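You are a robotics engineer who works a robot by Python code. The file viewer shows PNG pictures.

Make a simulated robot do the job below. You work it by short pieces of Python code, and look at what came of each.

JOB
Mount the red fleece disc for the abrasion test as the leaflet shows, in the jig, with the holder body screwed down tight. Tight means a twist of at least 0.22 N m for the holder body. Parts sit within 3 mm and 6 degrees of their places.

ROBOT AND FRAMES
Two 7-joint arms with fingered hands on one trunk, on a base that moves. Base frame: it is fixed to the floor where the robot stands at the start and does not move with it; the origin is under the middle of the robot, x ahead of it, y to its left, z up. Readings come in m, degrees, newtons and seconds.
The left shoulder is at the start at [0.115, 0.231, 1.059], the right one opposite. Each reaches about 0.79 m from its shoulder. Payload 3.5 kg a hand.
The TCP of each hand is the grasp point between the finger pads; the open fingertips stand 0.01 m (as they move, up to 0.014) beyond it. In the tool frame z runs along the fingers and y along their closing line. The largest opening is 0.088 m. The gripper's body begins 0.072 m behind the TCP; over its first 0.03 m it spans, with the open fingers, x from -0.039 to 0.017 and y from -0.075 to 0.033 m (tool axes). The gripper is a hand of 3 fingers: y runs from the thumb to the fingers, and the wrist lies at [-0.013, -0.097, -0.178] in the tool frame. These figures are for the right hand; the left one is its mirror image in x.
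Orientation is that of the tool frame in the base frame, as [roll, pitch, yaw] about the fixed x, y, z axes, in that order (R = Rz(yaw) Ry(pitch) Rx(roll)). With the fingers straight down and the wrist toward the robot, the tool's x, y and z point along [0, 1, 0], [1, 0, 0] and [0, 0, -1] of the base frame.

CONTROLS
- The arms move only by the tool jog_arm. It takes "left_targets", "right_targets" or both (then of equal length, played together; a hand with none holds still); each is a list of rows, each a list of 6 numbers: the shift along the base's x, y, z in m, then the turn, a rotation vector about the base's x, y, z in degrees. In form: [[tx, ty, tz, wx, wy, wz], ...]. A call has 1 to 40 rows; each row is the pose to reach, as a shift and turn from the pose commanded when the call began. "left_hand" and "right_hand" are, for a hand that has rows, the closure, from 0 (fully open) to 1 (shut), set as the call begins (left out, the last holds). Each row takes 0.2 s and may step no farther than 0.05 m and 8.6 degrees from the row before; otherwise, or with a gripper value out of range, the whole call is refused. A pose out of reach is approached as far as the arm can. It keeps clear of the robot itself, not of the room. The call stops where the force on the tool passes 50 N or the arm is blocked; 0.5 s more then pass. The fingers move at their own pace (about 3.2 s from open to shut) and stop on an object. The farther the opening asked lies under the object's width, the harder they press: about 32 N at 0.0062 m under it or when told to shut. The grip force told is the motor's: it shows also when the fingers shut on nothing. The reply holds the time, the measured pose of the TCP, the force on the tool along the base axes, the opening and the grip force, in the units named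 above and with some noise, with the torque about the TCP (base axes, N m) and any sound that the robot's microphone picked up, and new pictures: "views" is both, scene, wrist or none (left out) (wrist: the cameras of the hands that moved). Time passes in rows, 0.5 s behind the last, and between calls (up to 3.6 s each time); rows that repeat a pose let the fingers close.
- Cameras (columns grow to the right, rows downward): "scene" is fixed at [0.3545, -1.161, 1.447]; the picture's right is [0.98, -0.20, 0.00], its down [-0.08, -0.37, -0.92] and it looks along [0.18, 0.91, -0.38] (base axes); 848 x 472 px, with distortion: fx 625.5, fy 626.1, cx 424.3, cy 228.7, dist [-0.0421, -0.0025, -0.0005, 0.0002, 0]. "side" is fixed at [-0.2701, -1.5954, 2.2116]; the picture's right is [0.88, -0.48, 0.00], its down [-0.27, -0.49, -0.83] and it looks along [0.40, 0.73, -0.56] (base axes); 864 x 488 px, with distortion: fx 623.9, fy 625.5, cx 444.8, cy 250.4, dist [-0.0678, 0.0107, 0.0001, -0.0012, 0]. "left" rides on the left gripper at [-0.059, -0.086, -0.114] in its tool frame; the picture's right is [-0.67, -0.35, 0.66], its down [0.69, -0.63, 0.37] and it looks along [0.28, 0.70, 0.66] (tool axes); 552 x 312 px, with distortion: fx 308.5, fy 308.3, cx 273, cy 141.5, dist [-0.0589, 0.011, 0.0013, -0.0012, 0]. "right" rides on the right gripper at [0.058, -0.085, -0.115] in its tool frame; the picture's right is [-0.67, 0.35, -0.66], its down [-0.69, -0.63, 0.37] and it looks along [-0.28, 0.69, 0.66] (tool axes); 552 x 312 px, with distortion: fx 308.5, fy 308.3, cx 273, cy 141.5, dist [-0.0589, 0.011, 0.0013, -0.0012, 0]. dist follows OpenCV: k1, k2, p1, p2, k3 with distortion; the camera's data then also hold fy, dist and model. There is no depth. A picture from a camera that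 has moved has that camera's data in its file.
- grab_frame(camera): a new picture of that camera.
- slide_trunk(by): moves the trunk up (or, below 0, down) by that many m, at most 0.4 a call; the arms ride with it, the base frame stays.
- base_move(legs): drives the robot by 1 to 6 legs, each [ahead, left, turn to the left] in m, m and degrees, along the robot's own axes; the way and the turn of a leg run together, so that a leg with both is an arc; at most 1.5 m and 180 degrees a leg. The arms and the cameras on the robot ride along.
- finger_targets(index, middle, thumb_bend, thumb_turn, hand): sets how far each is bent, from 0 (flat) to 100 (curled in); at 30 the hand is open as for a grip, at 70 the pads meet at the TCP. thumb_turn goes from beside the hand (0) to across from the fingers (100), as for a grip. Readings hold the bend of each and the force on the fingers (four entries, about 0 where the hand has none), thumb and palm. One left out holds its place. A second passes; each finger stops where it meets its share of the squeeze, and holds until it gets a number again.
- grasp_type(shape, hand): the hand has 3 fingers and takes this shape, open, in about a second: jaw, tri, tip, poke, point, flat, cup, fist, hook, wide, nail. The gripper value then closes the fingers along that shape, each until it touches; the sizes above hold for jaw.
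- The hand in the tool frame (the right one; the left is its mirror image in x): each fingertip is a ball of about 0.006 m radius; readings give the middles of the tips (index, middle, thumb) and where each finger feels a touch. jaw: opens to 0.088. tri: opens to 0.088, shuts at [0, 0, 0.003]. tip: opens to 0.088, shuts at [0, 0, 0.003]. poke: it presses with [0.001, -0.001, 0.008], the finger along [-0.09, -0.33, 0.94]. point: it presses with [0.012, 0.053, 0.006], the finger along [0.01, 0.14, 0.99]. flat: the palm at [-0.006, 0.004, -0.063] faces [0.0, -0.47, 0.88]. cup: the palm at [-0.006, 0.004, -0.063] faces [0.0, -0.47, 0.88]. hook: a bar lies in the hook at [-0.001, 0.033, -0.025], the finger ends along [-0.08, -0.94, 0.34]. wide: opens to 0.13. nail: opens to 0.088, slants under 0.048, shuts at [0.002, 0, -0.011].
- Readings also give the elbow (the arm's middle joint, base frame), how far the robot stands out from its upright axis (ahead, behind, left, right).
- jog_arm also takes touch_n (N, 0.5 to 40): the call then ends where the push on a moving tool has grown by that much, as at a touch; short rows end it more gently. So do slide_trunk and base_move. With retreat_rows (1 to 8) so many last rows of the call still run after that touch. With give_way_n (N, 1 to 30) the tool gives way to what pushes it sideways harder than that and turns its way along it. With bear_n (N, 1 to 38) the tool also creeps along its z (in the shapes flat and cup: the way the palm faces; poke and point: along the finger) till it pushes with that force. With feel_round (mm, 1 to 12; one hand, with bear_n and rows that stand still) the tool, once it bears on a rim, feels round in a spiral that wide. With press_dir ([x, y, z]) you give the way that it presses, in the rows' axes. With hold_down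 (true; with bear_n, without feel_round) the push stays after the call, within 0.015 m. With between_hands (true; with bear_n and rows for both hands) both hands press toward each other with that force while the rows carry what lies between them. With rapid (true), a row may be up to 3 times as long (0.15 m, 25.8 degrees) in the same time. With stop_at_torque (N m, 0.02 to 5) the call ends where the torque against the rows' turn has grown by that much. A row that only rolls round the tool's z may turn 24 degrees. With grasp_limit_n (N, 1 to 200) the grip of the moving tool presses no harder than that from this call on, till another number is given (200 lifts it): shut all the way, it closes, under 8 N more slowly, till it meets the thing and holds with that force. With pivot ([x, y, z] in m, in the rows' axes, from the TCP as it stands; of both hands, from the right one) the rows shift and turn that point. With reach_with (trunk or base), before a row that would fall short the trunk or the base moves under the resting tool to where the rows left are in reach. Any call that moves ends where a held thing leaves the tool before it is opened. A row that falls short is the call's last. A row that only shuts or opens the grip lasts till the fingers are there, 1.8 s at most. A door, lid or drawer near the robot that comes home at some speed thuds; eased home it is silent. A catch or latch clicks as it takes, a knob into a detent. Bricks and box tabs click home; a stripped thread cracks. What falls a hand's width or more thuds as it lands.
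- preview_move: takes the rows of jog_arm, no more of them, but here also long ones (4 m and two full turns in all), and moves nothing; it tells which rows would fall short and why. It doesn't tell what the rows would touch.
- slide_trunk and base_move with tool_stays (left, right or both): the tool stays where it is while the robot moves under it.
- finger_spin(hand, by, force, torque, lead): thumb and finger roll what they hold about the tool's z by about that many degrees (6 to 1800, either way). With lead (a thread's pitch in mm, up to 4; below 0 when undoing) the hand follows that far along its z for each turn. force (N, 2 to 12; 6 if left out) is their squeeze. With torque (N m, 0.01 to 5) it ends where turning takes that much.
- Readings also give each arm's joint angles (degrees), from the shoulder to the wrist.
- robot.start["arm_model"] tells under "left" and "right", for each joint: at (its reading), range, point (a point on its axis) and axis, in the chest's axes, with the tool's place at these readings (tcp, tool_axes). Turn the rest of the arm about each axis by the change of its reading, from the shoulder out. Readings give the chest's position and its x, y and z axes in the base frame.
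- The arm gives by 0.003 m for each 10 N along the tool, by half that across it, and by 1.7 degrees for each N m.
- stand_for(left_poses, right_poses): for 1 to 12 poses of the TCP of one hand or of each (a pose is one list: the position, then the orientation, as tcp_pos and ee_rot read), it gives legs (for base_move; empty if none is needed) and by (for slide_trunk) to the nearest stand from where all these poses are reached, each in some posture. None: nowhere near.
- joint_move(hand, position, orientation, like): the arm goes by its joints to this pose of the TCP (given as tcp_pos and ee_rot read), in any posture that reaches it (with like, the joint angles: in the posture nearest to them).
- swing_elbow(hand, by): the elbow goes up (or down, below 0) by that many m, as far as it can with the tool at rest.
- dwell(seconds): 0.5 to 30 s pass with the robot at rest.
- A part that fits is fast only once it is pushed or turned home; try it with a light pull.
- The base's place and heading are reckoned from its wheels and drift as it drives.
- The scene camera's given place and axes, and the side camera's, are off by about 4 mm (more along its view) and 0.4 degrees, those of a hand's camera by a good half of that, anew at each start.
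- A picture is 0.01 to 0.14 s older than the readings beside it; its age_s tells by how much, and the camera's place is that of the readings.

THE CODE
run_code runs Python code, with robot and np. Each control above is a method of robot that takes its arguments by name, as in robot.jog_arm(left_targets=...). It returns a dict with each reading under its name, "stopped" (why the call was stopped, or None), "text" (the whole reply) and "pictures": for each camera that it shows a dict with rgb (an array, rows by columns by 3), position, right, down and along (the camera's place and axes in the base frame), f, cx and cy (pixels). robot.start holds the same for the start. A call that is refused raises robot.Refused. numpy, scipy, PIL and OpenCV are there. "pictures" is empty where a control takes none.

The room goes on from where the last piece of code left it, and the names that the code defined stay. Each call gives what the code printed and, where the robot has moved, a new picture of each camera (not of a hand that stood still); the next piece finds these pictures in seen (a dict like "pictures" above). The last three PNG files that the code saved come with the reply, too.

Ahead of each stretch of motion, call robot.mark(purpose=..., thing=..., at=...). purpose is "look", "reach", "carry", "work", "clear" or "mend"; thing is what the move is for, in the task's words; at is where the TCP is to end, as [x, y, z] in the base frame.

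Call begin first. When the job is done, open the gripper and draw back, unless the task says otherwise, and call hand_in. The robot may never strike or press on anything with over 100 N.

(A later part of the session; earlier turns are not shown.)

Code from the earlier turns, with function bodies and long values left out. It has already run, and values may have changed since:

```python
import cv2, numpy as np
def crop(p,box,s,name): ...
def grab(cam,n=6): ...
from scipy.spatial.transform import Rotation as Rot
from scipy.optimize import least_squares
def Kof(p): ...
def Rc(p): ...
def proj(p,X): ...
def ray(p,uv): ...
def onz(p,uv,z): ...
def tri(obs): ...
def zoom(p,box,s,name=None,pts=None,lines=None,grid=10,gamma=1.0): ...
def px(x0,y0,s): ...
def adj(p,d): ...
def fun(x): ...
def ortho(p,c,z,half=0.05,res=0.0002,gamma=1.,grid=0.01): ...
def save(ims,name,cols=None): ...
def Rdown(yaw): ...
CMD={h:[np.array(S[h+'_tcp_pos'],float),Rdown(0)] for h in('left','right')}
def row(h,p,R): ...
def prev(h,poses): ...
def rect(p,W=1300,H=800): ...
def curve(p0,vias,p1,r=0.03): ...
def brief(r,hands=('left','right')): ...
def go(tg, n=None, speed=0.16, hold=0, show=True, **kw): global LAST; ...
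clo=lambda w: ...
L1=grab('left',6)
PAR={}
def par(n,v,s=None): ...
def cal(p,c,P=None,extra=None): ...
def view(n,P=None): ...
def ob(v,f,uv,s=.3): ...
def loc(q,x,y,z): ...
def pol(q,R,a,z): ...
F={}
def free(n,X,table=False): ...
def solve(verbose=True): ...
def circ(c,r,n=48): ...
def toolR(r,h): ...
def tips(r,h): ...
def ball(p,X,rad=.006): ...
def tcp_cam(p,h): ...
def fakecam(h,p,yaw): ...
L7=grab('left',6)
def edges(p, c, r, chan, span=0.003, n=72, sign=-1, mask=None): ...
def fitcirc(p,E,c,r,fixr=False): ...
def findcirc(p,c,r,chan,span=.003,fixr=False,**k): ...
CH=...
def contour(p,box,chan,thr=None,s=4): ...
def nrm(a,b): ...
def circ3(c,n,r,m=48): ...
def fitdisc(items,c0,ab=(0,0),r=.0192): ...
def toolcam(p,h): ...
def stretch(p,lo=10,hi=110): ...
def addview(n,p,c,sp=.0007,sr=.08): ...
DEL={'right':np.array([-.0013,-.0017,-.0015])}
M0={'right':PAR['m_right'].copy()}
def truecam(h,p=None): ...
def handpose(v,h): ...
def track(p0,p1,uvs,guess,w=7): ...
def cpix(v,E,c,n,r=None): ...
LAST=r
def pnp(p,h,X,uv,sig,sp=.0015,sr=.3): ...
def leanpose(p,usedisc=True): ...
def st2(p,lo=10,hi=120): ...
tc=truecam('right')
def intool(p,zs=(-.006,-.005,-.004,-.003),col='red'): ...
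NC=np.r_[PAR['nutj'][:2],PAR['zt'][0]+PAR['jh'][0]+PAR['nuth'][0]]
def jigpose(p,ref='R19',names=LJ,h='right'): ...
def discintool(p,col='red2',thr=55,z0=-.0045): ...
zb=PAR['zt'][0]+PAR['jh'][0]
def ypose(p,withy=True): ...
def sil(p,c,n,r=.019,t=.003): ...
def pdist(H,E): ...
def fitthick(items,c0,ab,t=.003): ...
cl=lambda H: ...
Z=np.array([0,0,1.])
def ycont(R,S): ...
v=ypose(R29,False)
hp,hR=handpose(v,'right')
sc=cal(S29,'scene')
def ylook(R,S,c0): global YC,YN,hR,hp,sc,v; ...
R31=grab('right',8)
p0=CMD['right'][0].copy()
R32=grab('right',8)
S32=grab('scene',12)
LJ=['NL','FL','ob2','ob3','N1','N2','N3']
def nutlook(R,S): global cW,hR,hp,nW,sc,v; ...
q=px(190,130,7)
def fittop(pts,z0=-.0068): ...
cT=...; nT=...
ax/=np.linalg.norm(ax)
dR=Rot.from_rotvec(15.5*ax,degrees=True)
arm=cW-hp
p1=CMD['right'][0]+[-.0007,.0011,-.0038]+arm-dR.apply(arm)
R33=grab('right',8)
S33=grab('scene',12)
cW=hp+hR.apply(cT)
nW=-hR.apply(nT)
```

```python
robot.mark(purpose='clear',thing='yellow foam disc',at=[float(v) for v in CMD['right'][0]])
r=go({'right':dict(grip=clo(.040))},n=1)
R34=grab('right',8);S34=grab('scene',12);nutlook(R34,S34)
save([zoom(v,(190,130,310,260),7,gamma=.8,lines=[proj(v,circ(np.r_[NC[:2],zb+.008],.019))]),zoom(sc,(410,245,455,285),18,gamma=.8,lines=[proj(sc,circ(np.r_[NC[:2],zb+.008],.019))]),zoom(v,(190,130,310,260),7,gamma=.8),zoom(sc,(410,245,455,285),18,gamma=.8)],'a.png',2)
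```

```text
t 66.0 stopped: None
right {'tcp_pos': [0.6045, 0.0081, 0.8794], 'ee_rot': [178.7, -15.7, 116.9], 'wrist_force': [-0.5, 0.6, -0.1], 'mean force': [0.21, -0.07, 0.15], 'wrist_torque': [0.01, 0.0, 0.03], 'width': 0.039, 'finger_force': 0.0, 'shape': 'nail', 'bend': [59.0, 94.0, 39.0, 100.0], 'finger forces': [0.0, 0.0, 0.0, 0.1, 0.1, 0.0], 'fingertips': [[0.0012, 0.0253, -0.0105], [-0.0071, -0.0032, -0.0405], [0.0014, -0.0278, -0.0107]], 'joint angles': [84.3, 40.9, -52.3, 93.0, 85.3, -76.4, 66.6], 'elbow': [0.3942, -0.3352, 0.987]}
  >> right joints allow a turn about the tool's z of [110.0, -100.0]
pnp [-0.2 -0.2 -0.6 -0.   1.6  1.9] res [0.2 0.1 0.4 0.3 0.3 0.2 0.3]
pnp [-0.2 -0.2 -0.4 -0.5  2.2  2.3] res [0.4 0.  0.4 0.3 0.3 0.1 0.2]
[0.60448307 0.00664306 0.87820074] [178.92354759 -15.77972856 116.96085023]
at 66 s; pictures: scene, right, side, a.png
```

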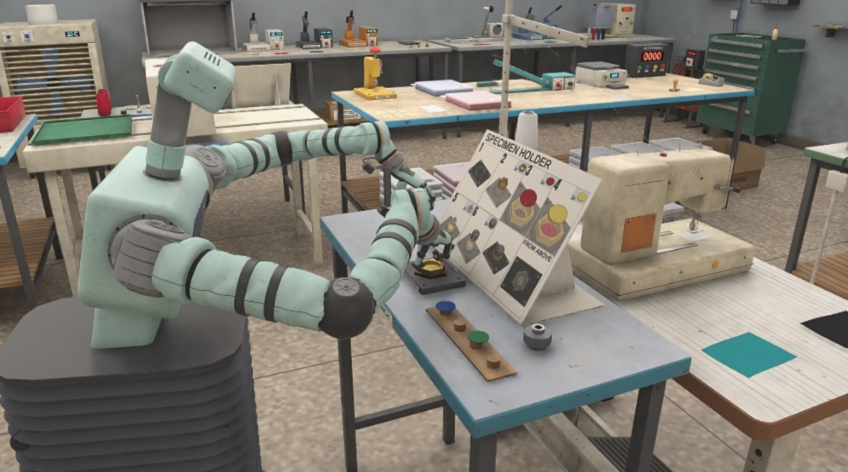

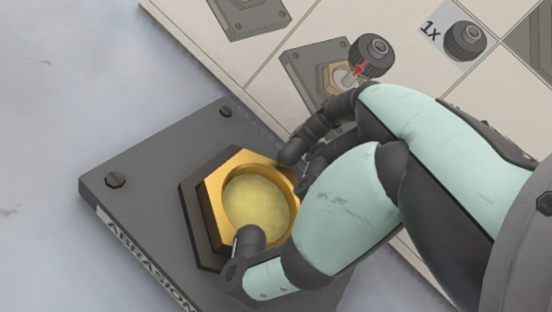

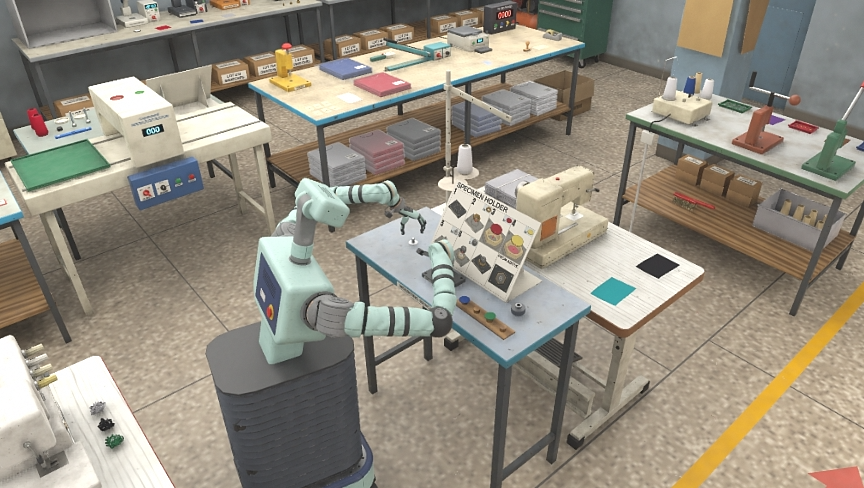

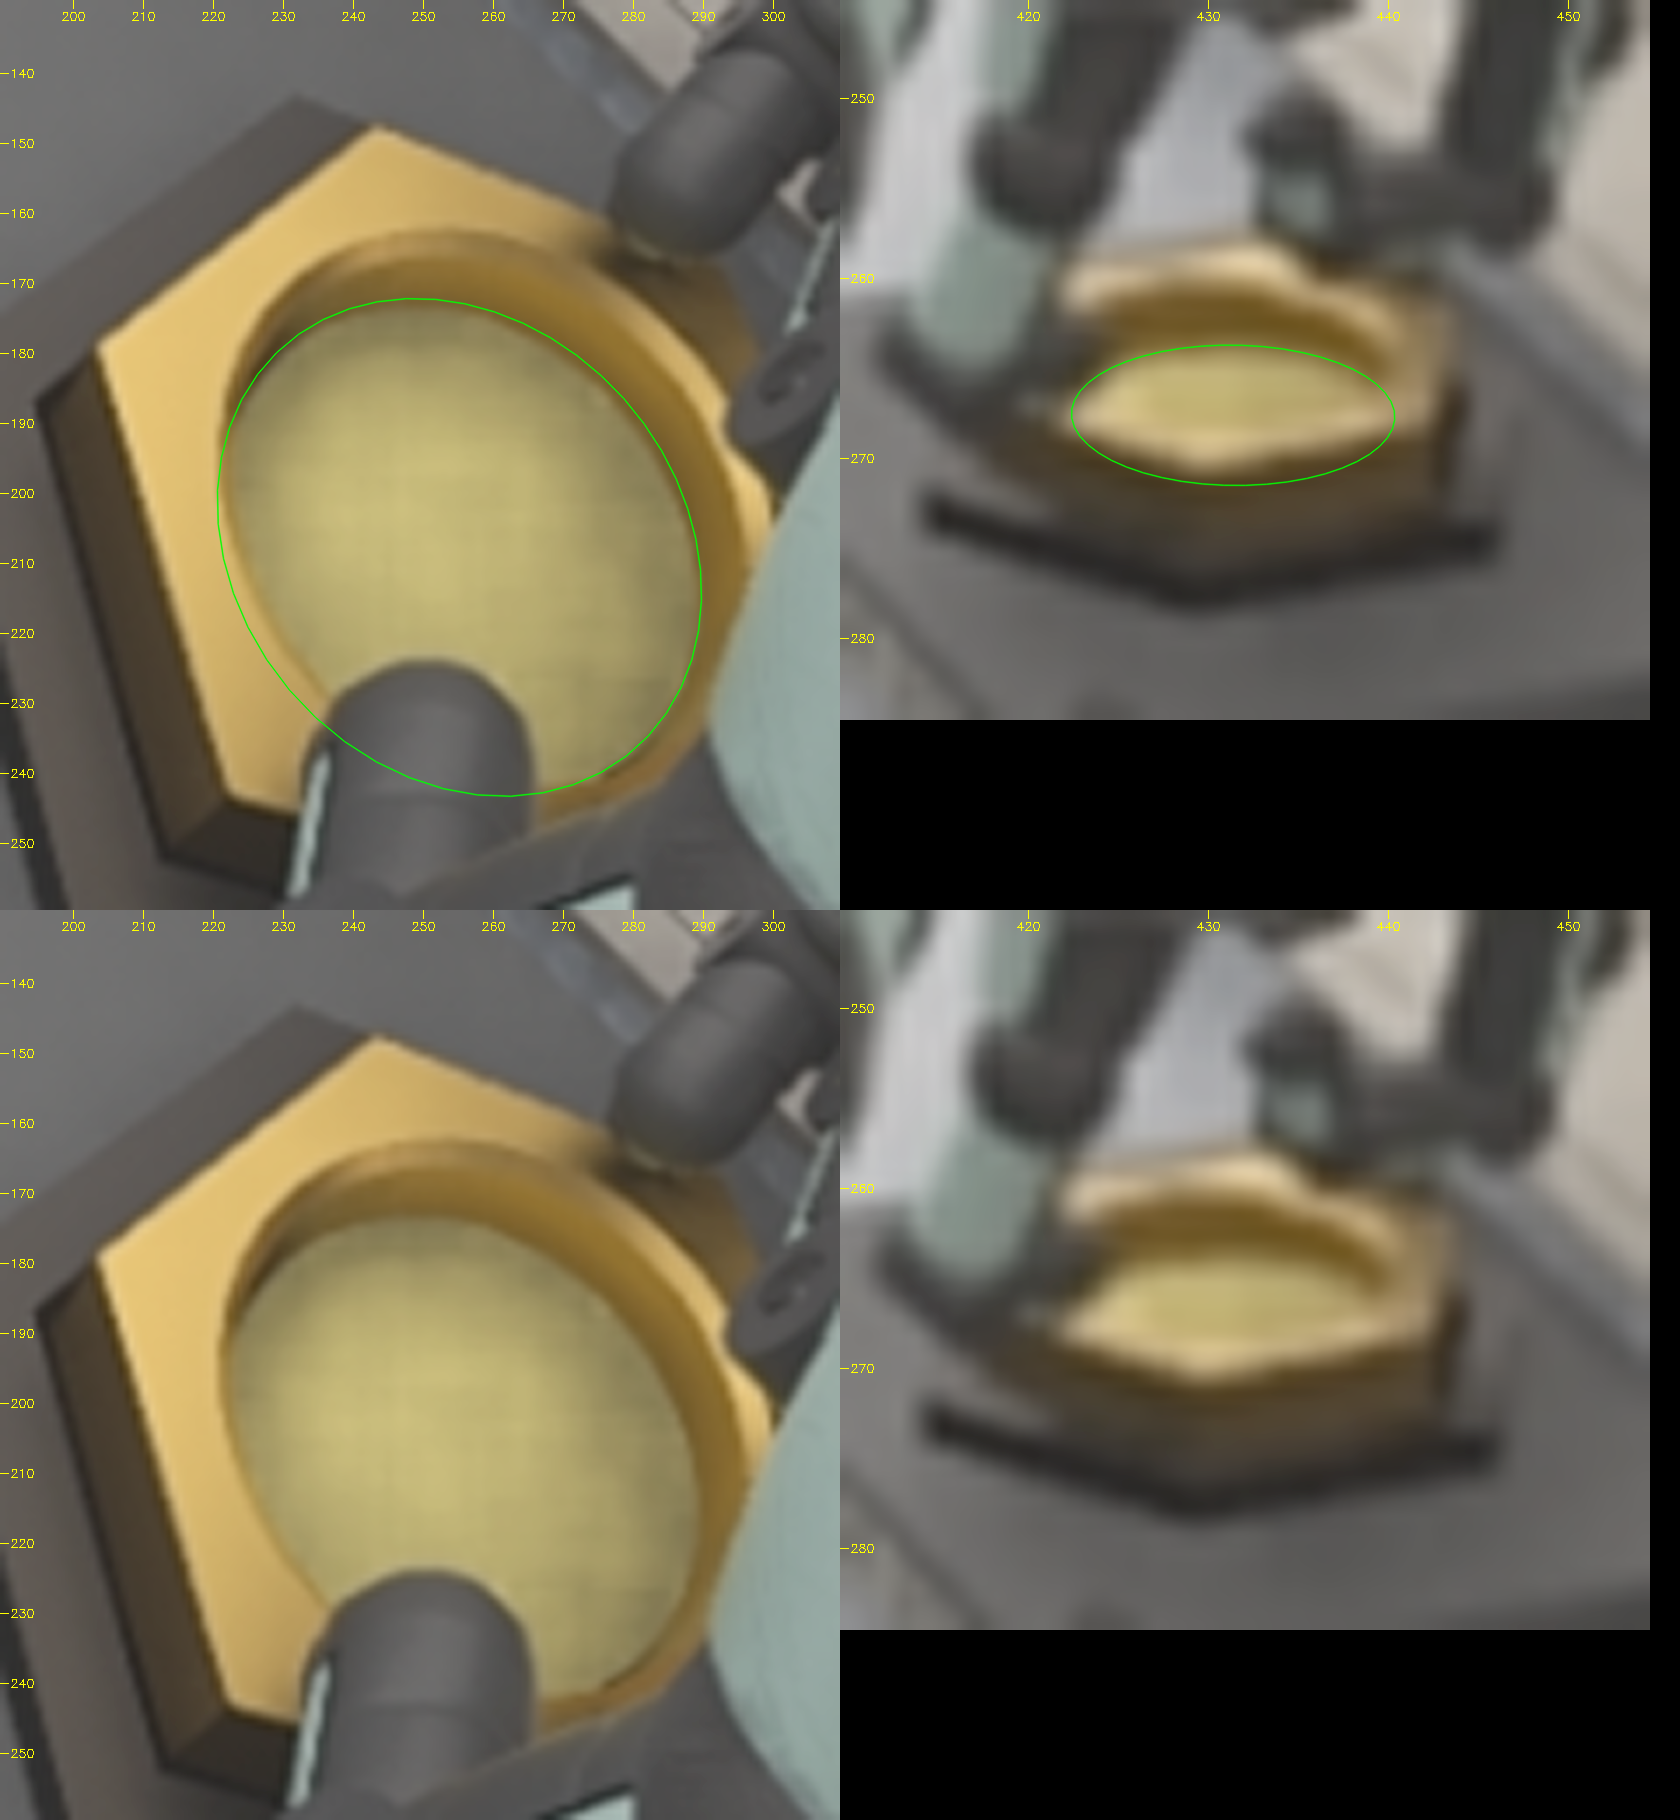

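```python
L35=grab('left',10);print(L35['position'],L7['position'],LAST['left_tcp_pos'],LAST['left_fingertips'],CMD['left'][0])
M0['left']=PAR['m_left'].copy();DEL['left']=np.zeros(3);tl=truecam('left')
hp4,hR4=handpose(view('L4'),'left');print('nut in tool',hR4.inv().apply(F['n4c'](PAR)-hp4)*1000,hp4)
print('L1',handpose(view('L1'),'left')[0])
ims=[]
for p_,t_ in((L1,[[-0.005, 0.042, 0.003], [0.0087, 0.042, 0.003], [0, -0.0426, 0.0025]]),(L35,[[-0.005, 0.0362, 0.003], [0.0087, 0.0362, 0.003], [0.0001, -0.0366, 0.0025]])):
    ims.append(zoom(p_,(230,120,380,312),5,gamma=.7,lines=[ball(tl,np.array(t)) for t in t_]))
save(ims,'a.png')
B=PAR['p_body'];print(B);zt=PAR['zt'][0]
def bodylines(v,B,prof): return [proj(v,circ([B[0],B[1],B[2]-d],r_)) for r_,d in prof]
prof=[(.011,0),(.011,.008),(.024,.008),(.024,.026),(.019,.036)]
save([zoom(view('R22'),(245,50,335,140),9,gamma=.7,lines=bodylines(view('R22'),B,prof)),zoom(view('scene'),(515,315,560,360),18,gamma=.7,lines=bodylines(view('scene'),B,prof))],'b.png')
```

```text
[0.5114 0.2383 1.0197] [0.511  0.2379 1.0206] [0.6113, 0.2692, 0.9048] [[-0.0056, 0.0357, 0.0044], [0.0102, 0.0355, 0.0029], [0.0001, -0.0366, 0.0025]] [0.612 0.268 0.905]
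nut in tool [ 2.91462471 -1.72194349 -1.00366838] [0.60492866 0.00422579 0.88999094]
L1 [0.55689051 0.15282275 0.90528566]
[ 0.73130396 -0.28527776  0.8870005 ]
at 66 s; pictures: a.png, b.png
```

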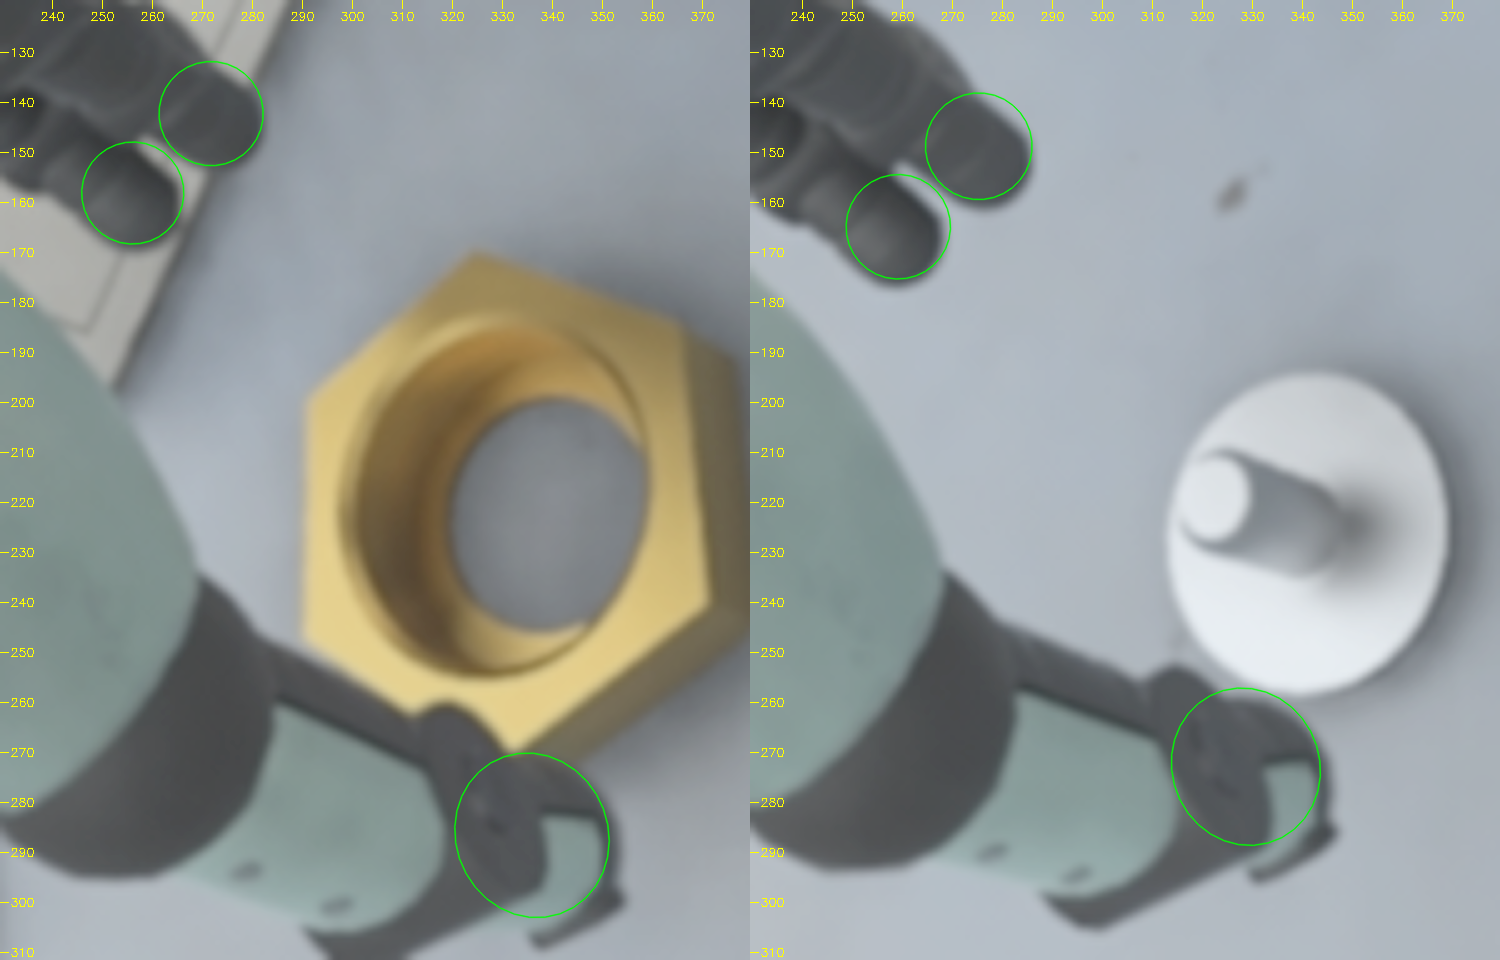

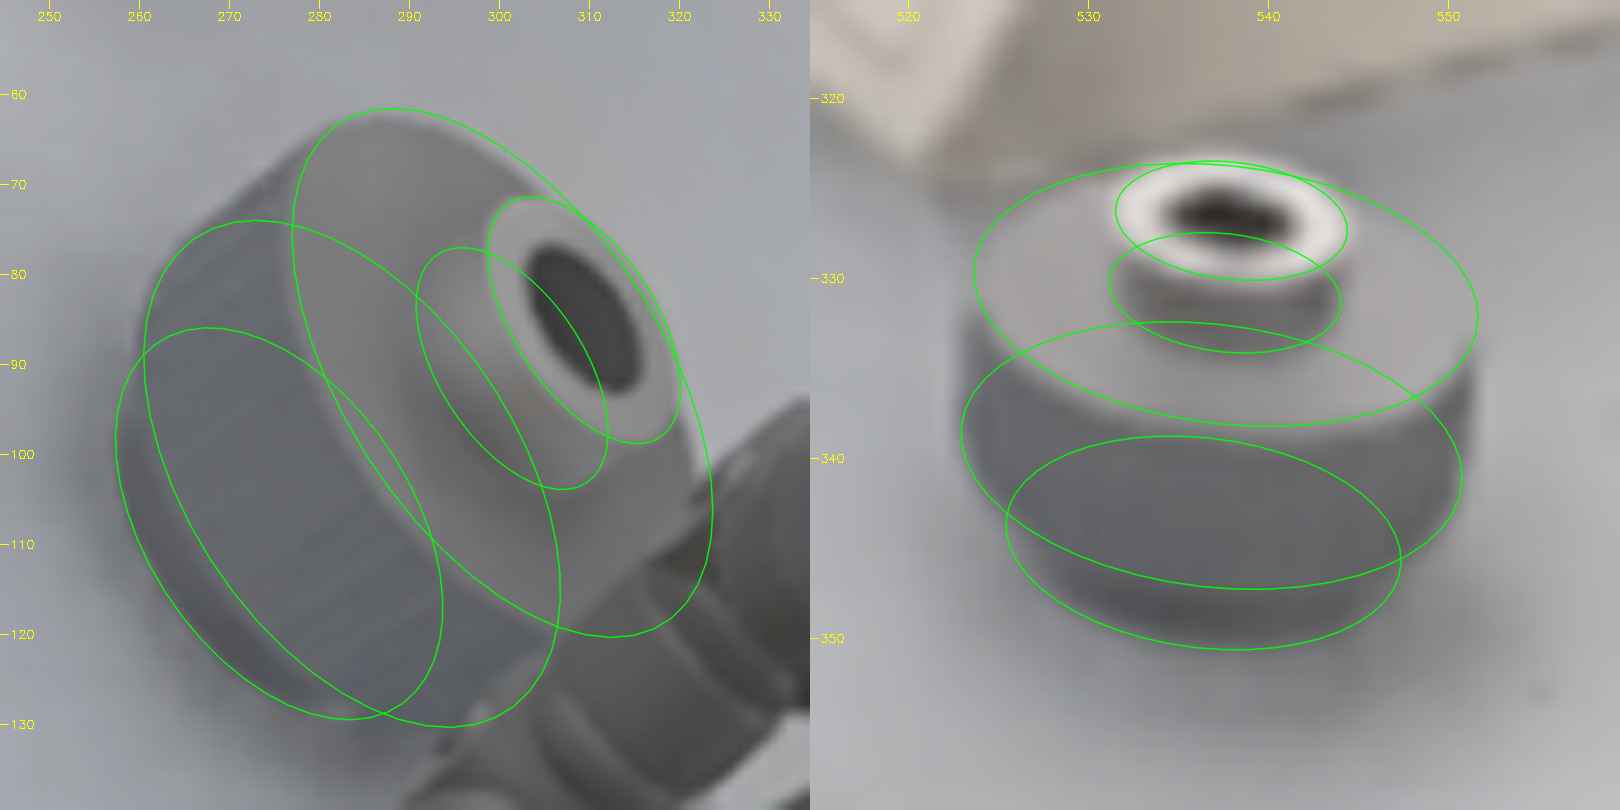

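```python
DEL['left']=np.array([.0003,-.0007,0]);tl=truecam('left')
addview('L35',L35,'left',.0015,.3);v=view('L35')
c,rr,e,E=findcirc(v,PAR['p_ins'],.019,CH['lum'],mask=lambda a:not 140<a<185);print(c,rr);ob('L35','ins',proj(v,c)[0],.3)
q=px(230,120,5);ob('L35','stem',q(1215-750,498),.4);ob('L35','sp1',q(1232-750,196),.5)
solve(False);v=view('L35');hp,hR=handpose(v,'left');ST=PAR['p_stem'].copy();print(ST,PAR['p_ins'],PAR['zt'],hp,'stem in tool',hR.inv().apply(ST-hp)*1000)
axis=np.r_[(ST[:2]+PAR['p_ins'][:2])/2,ST[2]]
pl=CMD['left'][0]+(axis-hR.apply([.0015,.0003,-.0025])-hp);print(pl)
p0=CMD['right'][0].copy();pr=np.r_[B[:2],.915]
robot.mark(purpose='reach',thing='holder insert',at=[float(x) for x in pl])
r=go({'left':dict(p=pl,via=[pl+Z*.02],grip=clo(.022)),'right':dict(p=pr,yaw=12,via=[p0+Z*.045,[.64,-.25,.94],pr+Z*.025])},speed=.15)
L36=grab('left',6);S36=grab('scene',10)
v=cal(L36,'left',extra=PAR['v_L35']);hp,hR=handpose(v,'left');print('stem in tool',hR.inv().apply(axis-hp)*1000);sc=cal(S36,'scene');T=hp+hR.apply(LAST['left_fingertips'])
save([zoom(v,(230,120,370,270),6,gamma=.8,lines=[proj(v,circ(PAR['p_ins'],.019)),proj(v,circ(ST,.005))]+[ball(v,t) for t in T]),zoom(sc,(390,195,440,245),18,gamma=.8,lines=[ball(sc,t) for t in T])],'a.png')
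```

```text
[0.61287398 0.27160284 0.85395731] 0.01884611016244279
cost 85.2023044163877 492
  big right ib1 [-1.42 -0.17]
  big right ib5 [0.51 1.24]
  big L4 it4 [0.02 1.84]
  big S4 n4t4 [-0.93 -0.04]
[0.61243217 0.27090744 0.87286428] [0.61275497 0.27103007 0.85399896] [0.85110449] [0.61048322 0.26853523 0.90564109] stem in tool [ 2.84729868  1.16776078 32.77612109]
[0.6133675  0.26909615 0.86972327]
t 69.9 stopped: None
left {'tcp_pos': [0.6124, 0.2696, 0.8708], 'ee_rot': [-179.9, -0.2, 72.2], 'wrist_force': [0.0, 0.9, -0.3], 'wrist_torque': [0.01, 0.03, -0.01], 'width': 0.0206, 'finger_force': 0.1, 'shape': 'jaw', 'bend': [60.0, 60.0, 61.0, 100.0], 'finger forces': [0.0, 0.0, 0.0, 0.0, 0.0, 0.0], 'fingertips': [[-0.0049, 0.0171, 0.0037], [0.0093, 0.0168, 0.0026], [0.0002, -0.017, 0.0032]], 'joint angles': [67.0, 72.8, -40.6, 101.9, 90.8, -76.5, 48.0], 'elbow': [0.2885, 0.4775, 1.0119]}
right {'tcp_pos': [0.7317, -0.2835, 0.9137], 'ee_rot': [179.9, 0.0, 101.8], 'wrist_force': [-0.3, -0.2, -0.2], 'wrist_torque': [-0.02, 0.0, -0.01], 'width': 0.0397, 'finger_force': 0.1, 'shape': 'nail', 'bend': [59.0, 93.0, 39.0, 100.0], 'finger forces': [0.0, 0.0, 0.0, 0.0, 0.0, 0.0], 'fingertips': [[0.0012, 0.0253, -0.0105], [-0.007, -0.0031, -0.0407], [0.0014, -0.0278, -0.0107]], 'joint angles': [86.0, 56.3, -45.8, 64.0, 92.7, -80.0, 34.7], 'elbow': [0.3671, -0.3989, 1.0331]}
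  >> left joints allow a turn about the tool's z of [100.0, -90.0]
  >> right joints allow a turn about the tool's z of [90.0, -40.0]
stem in tool [ 1.86306236  0.31793557 -1.99973833]
at 70 s; pictures: scene, right, left, side, a.png
```

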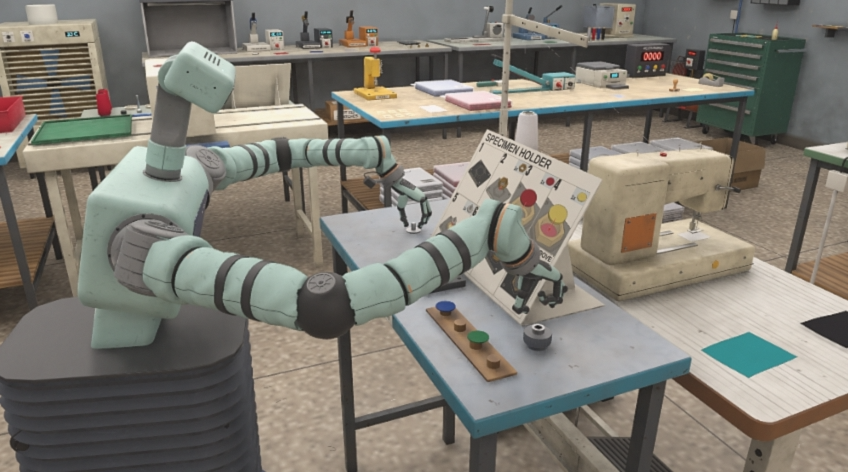

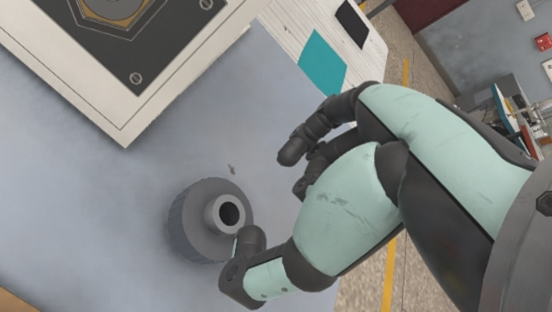

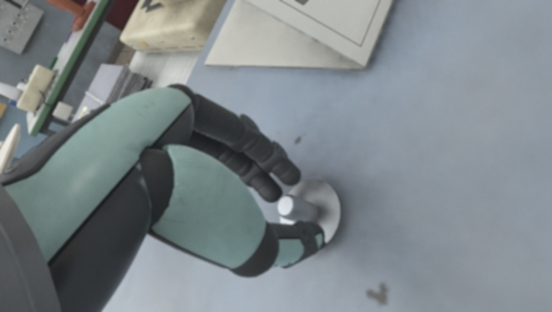

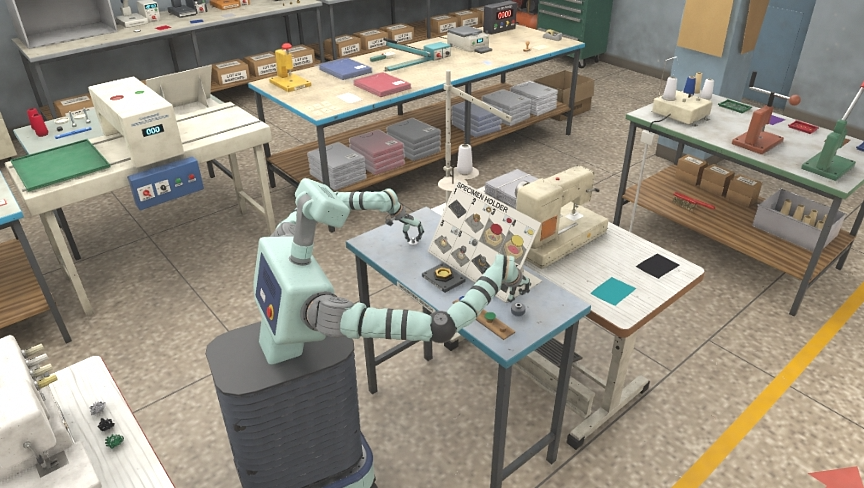

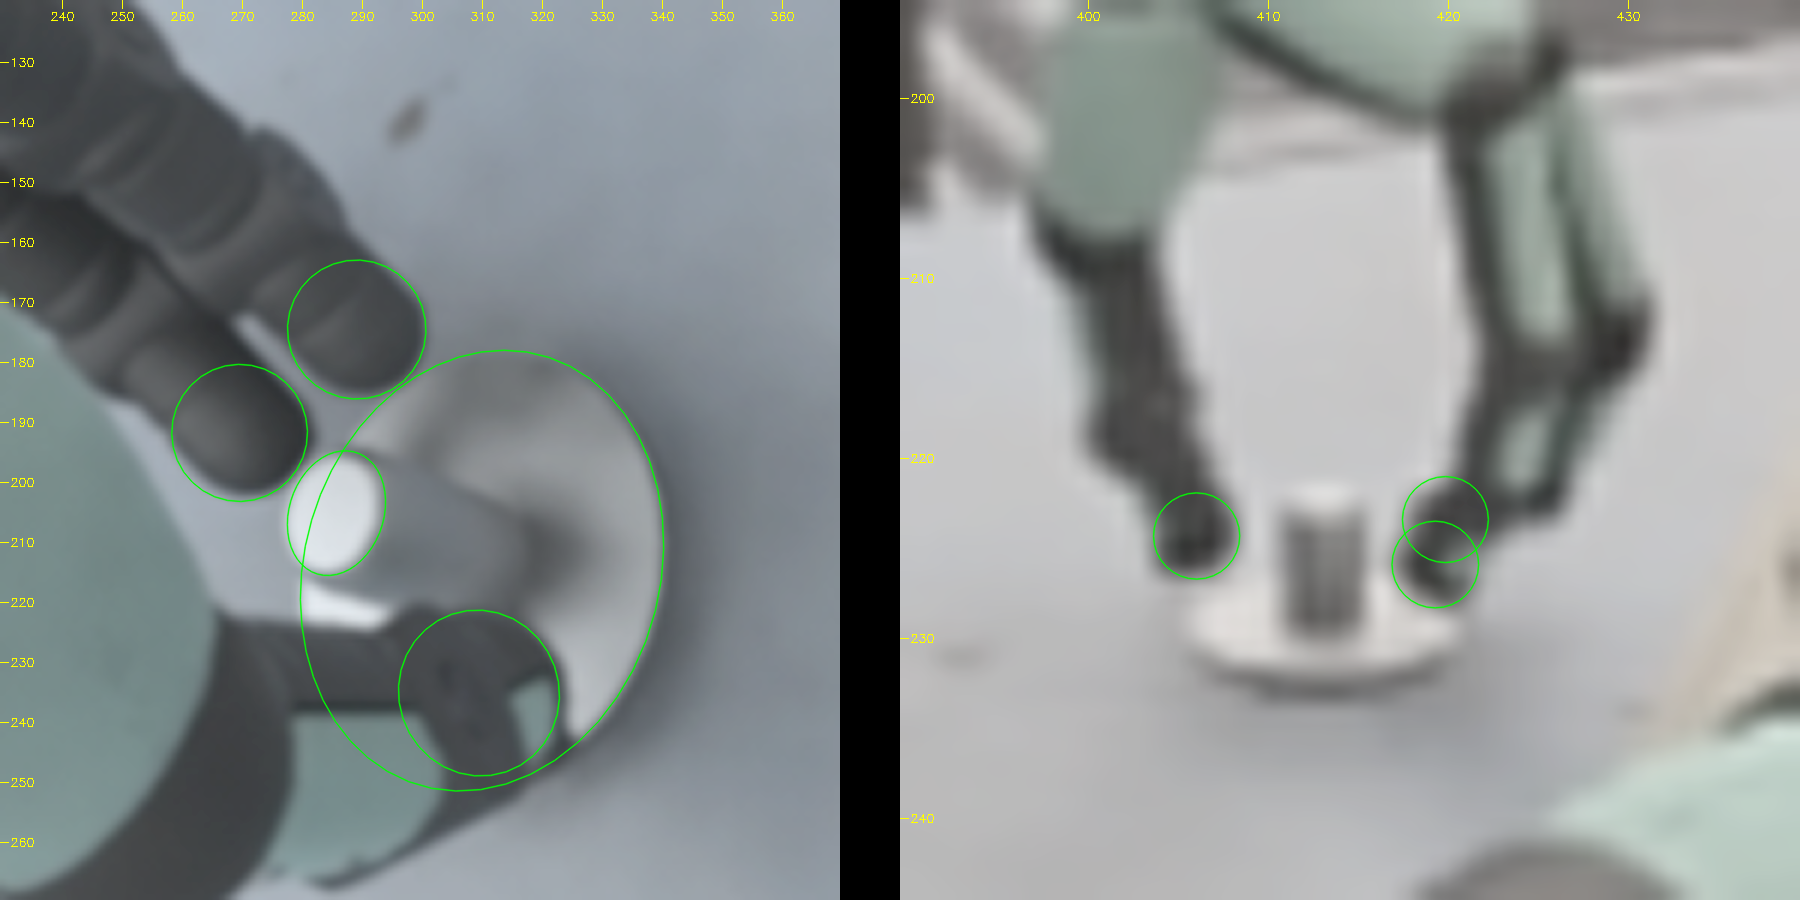

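```python
r=go({'left':dict(grip=1.0)},n=1,grasp_limit_n=5)
L37=grab('left',6);S37=grab('scene',10)
v=cal(L37,'left',extra=PAR['v_L35']);hp,hR=handpose(v,'left');sc=cal(S37,'scene');T=hp+hR.apply(LAST['left_fingertips'])
save([zoom(v,(230,120,370,270),6,gamma=.8,lines=[proj(v,circ(PAR['p_ins'],.019)),proj(v,circ(ST,.005))]),zoom(sc,(390,195,440,245),18,gamma=.8)],'a.png')
```

```text
t 71.4 stopped: None
left {'tcp_pos': [0.6124, 0.2695, 0.8709], 'ee_rot': [-179.9, -0.2, 72.2], 'wrist_force': [0.7, 0.2, 0.5], 'mean force': [0.17, -0.1, 0.16], 'wrist_torque': [-0.03, -0.02, -0.04], 'width': 0.0008, 'finger_force': 3.9, 'shape': 'jaw', 'bend': [69.0, 67.0, 69.0, 100.0], 'finger forces': [2.4, 2.7, 0.1, 0.0, 4.0, 0.0], 'fingertips': [[-0.0057, 0.0048, 0.0037], [0.01, 0.0088, 0.0044], [0.0001, -0.0099, 0.0032]], 'touch': [[-0.0025, 0.003, 0.0039], [0.0076, 0.0052, 0.0033], [0.0023, -0.0049, 0.0029]], 'joint angles': [67.0, 72.8, -40.6, 101.9, 90.8, -76.5, 48.0], 'elbow': [0.2895, 0.4783, 1.0118]}
  >> left joints allow a turn about the tool's z of [100.0, -90.0]
at 71 s; pictures: scene, left, side, a.png
```

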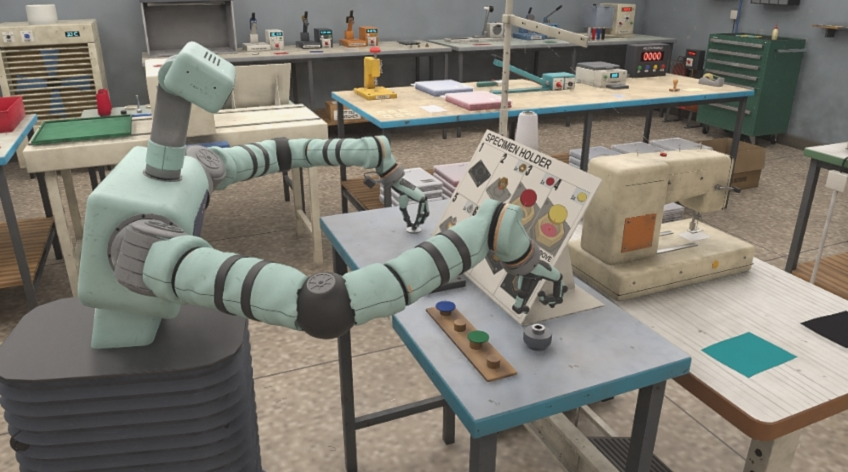

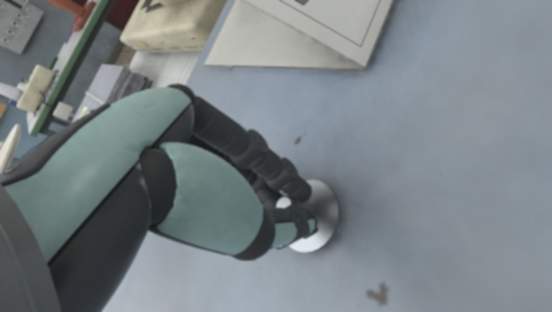

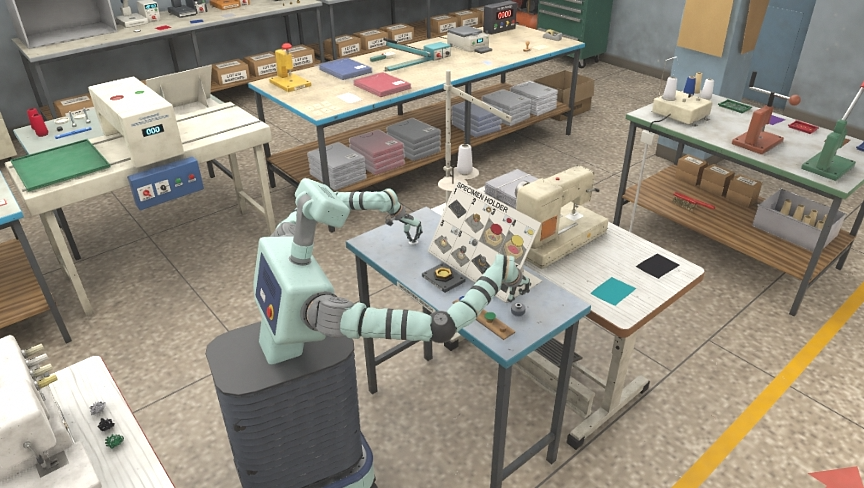

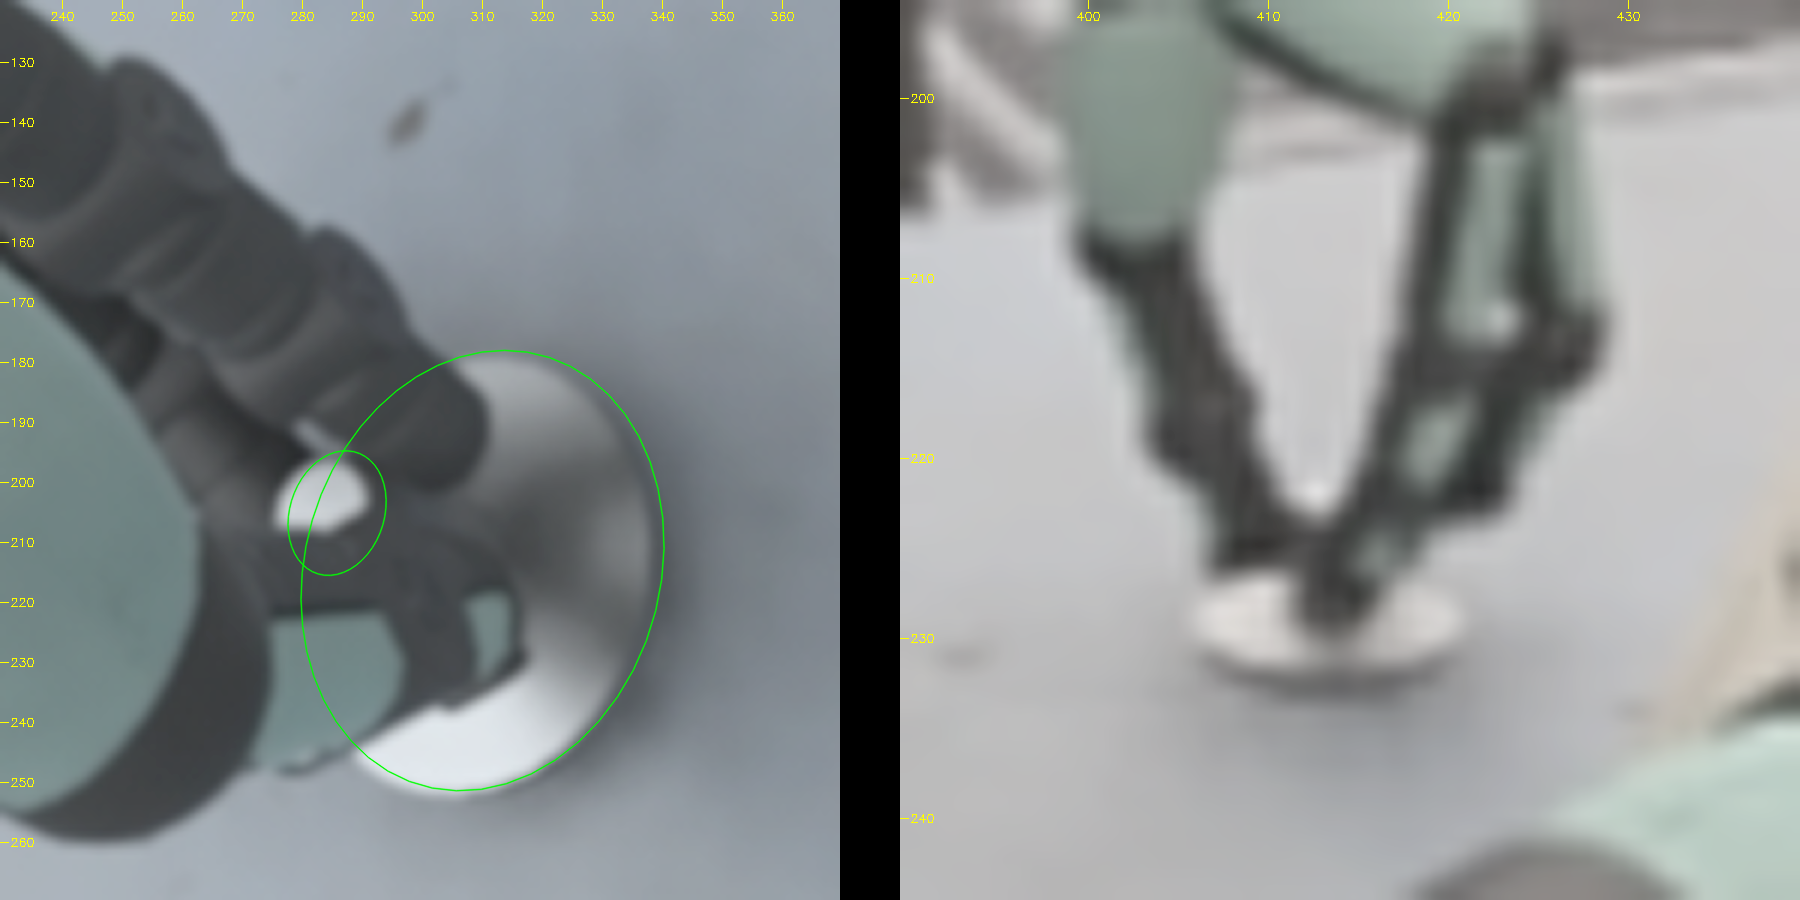

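```python
p0=CMD['left'][0].copy();PICKI=p0.copy();p1=p0+[-.0087,-.2665,.035]
robot.mark(purpose='carry',thing='holder insert',at=[float(x) for x in p1-Z*.0125])
r=go({'left':dict(p=p1,via=[p0+[-.005,0,.058],p1+Z*.023])},speed=.12)
L38=grab('left',8);S38=grab('scene',10);D38=grab('side',10)
v=cal(L38,'left');sc=cal(S38,'scene')
zoom(v,(200,60,450,312),4,'a.png',gamma=.7,pts=proj(v,[F['N%d'%k](PAR) for k in range(6)]+[F[n](PAR) for n in('NL','FL','FR','NR','ob3','ob4')]))
save([zoom(sc,(400,235,465,290),14,gamma=.8),zoom(D38,(420,250,470,295),14,gamma=.8)],'b.png')
```

```text
t 75.1 stopped: None
left {'tcp_pos': [0.6035, 0.004, 0.9067], 'ee_rot': [-179.9, -0.2, 72.2], 'wrist_force': [-0.1, 0.1, -0.8], 'wrist_torque': [0.02, -0.02, -0.02], 'width': 0.0019, 'finger_force': 4.0, 'shape': 'jaw', 'bend': [69.0, 67.0, 68.0, 100.0], 'finger forces': [2.3, 3.5, 0.0, 0.1, 3.9, 0.0], 'fingertips': [[-0.0053, 0.0046, 0.0036], [0.0102, 0.0077, 0.004], [0.0006, -0.0096, 0.0031]], 'touch': [[-0.0025, 0.0027, 0.0041], [0.0074, 0.005, 0.003], [0.0017, -0.005, 0.0028]], 'joint angles': [94.3, 38.9, -58.5, 95.1, 84.9, -97.3, 85.6], 'elbow': [0.4071, 0.3077, 1.0302]}
  >> left joints allow a turn about the tool's z of [110.0, -90.0]
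at 75 s; pictures: scene, left, side, a.png, b.png
```

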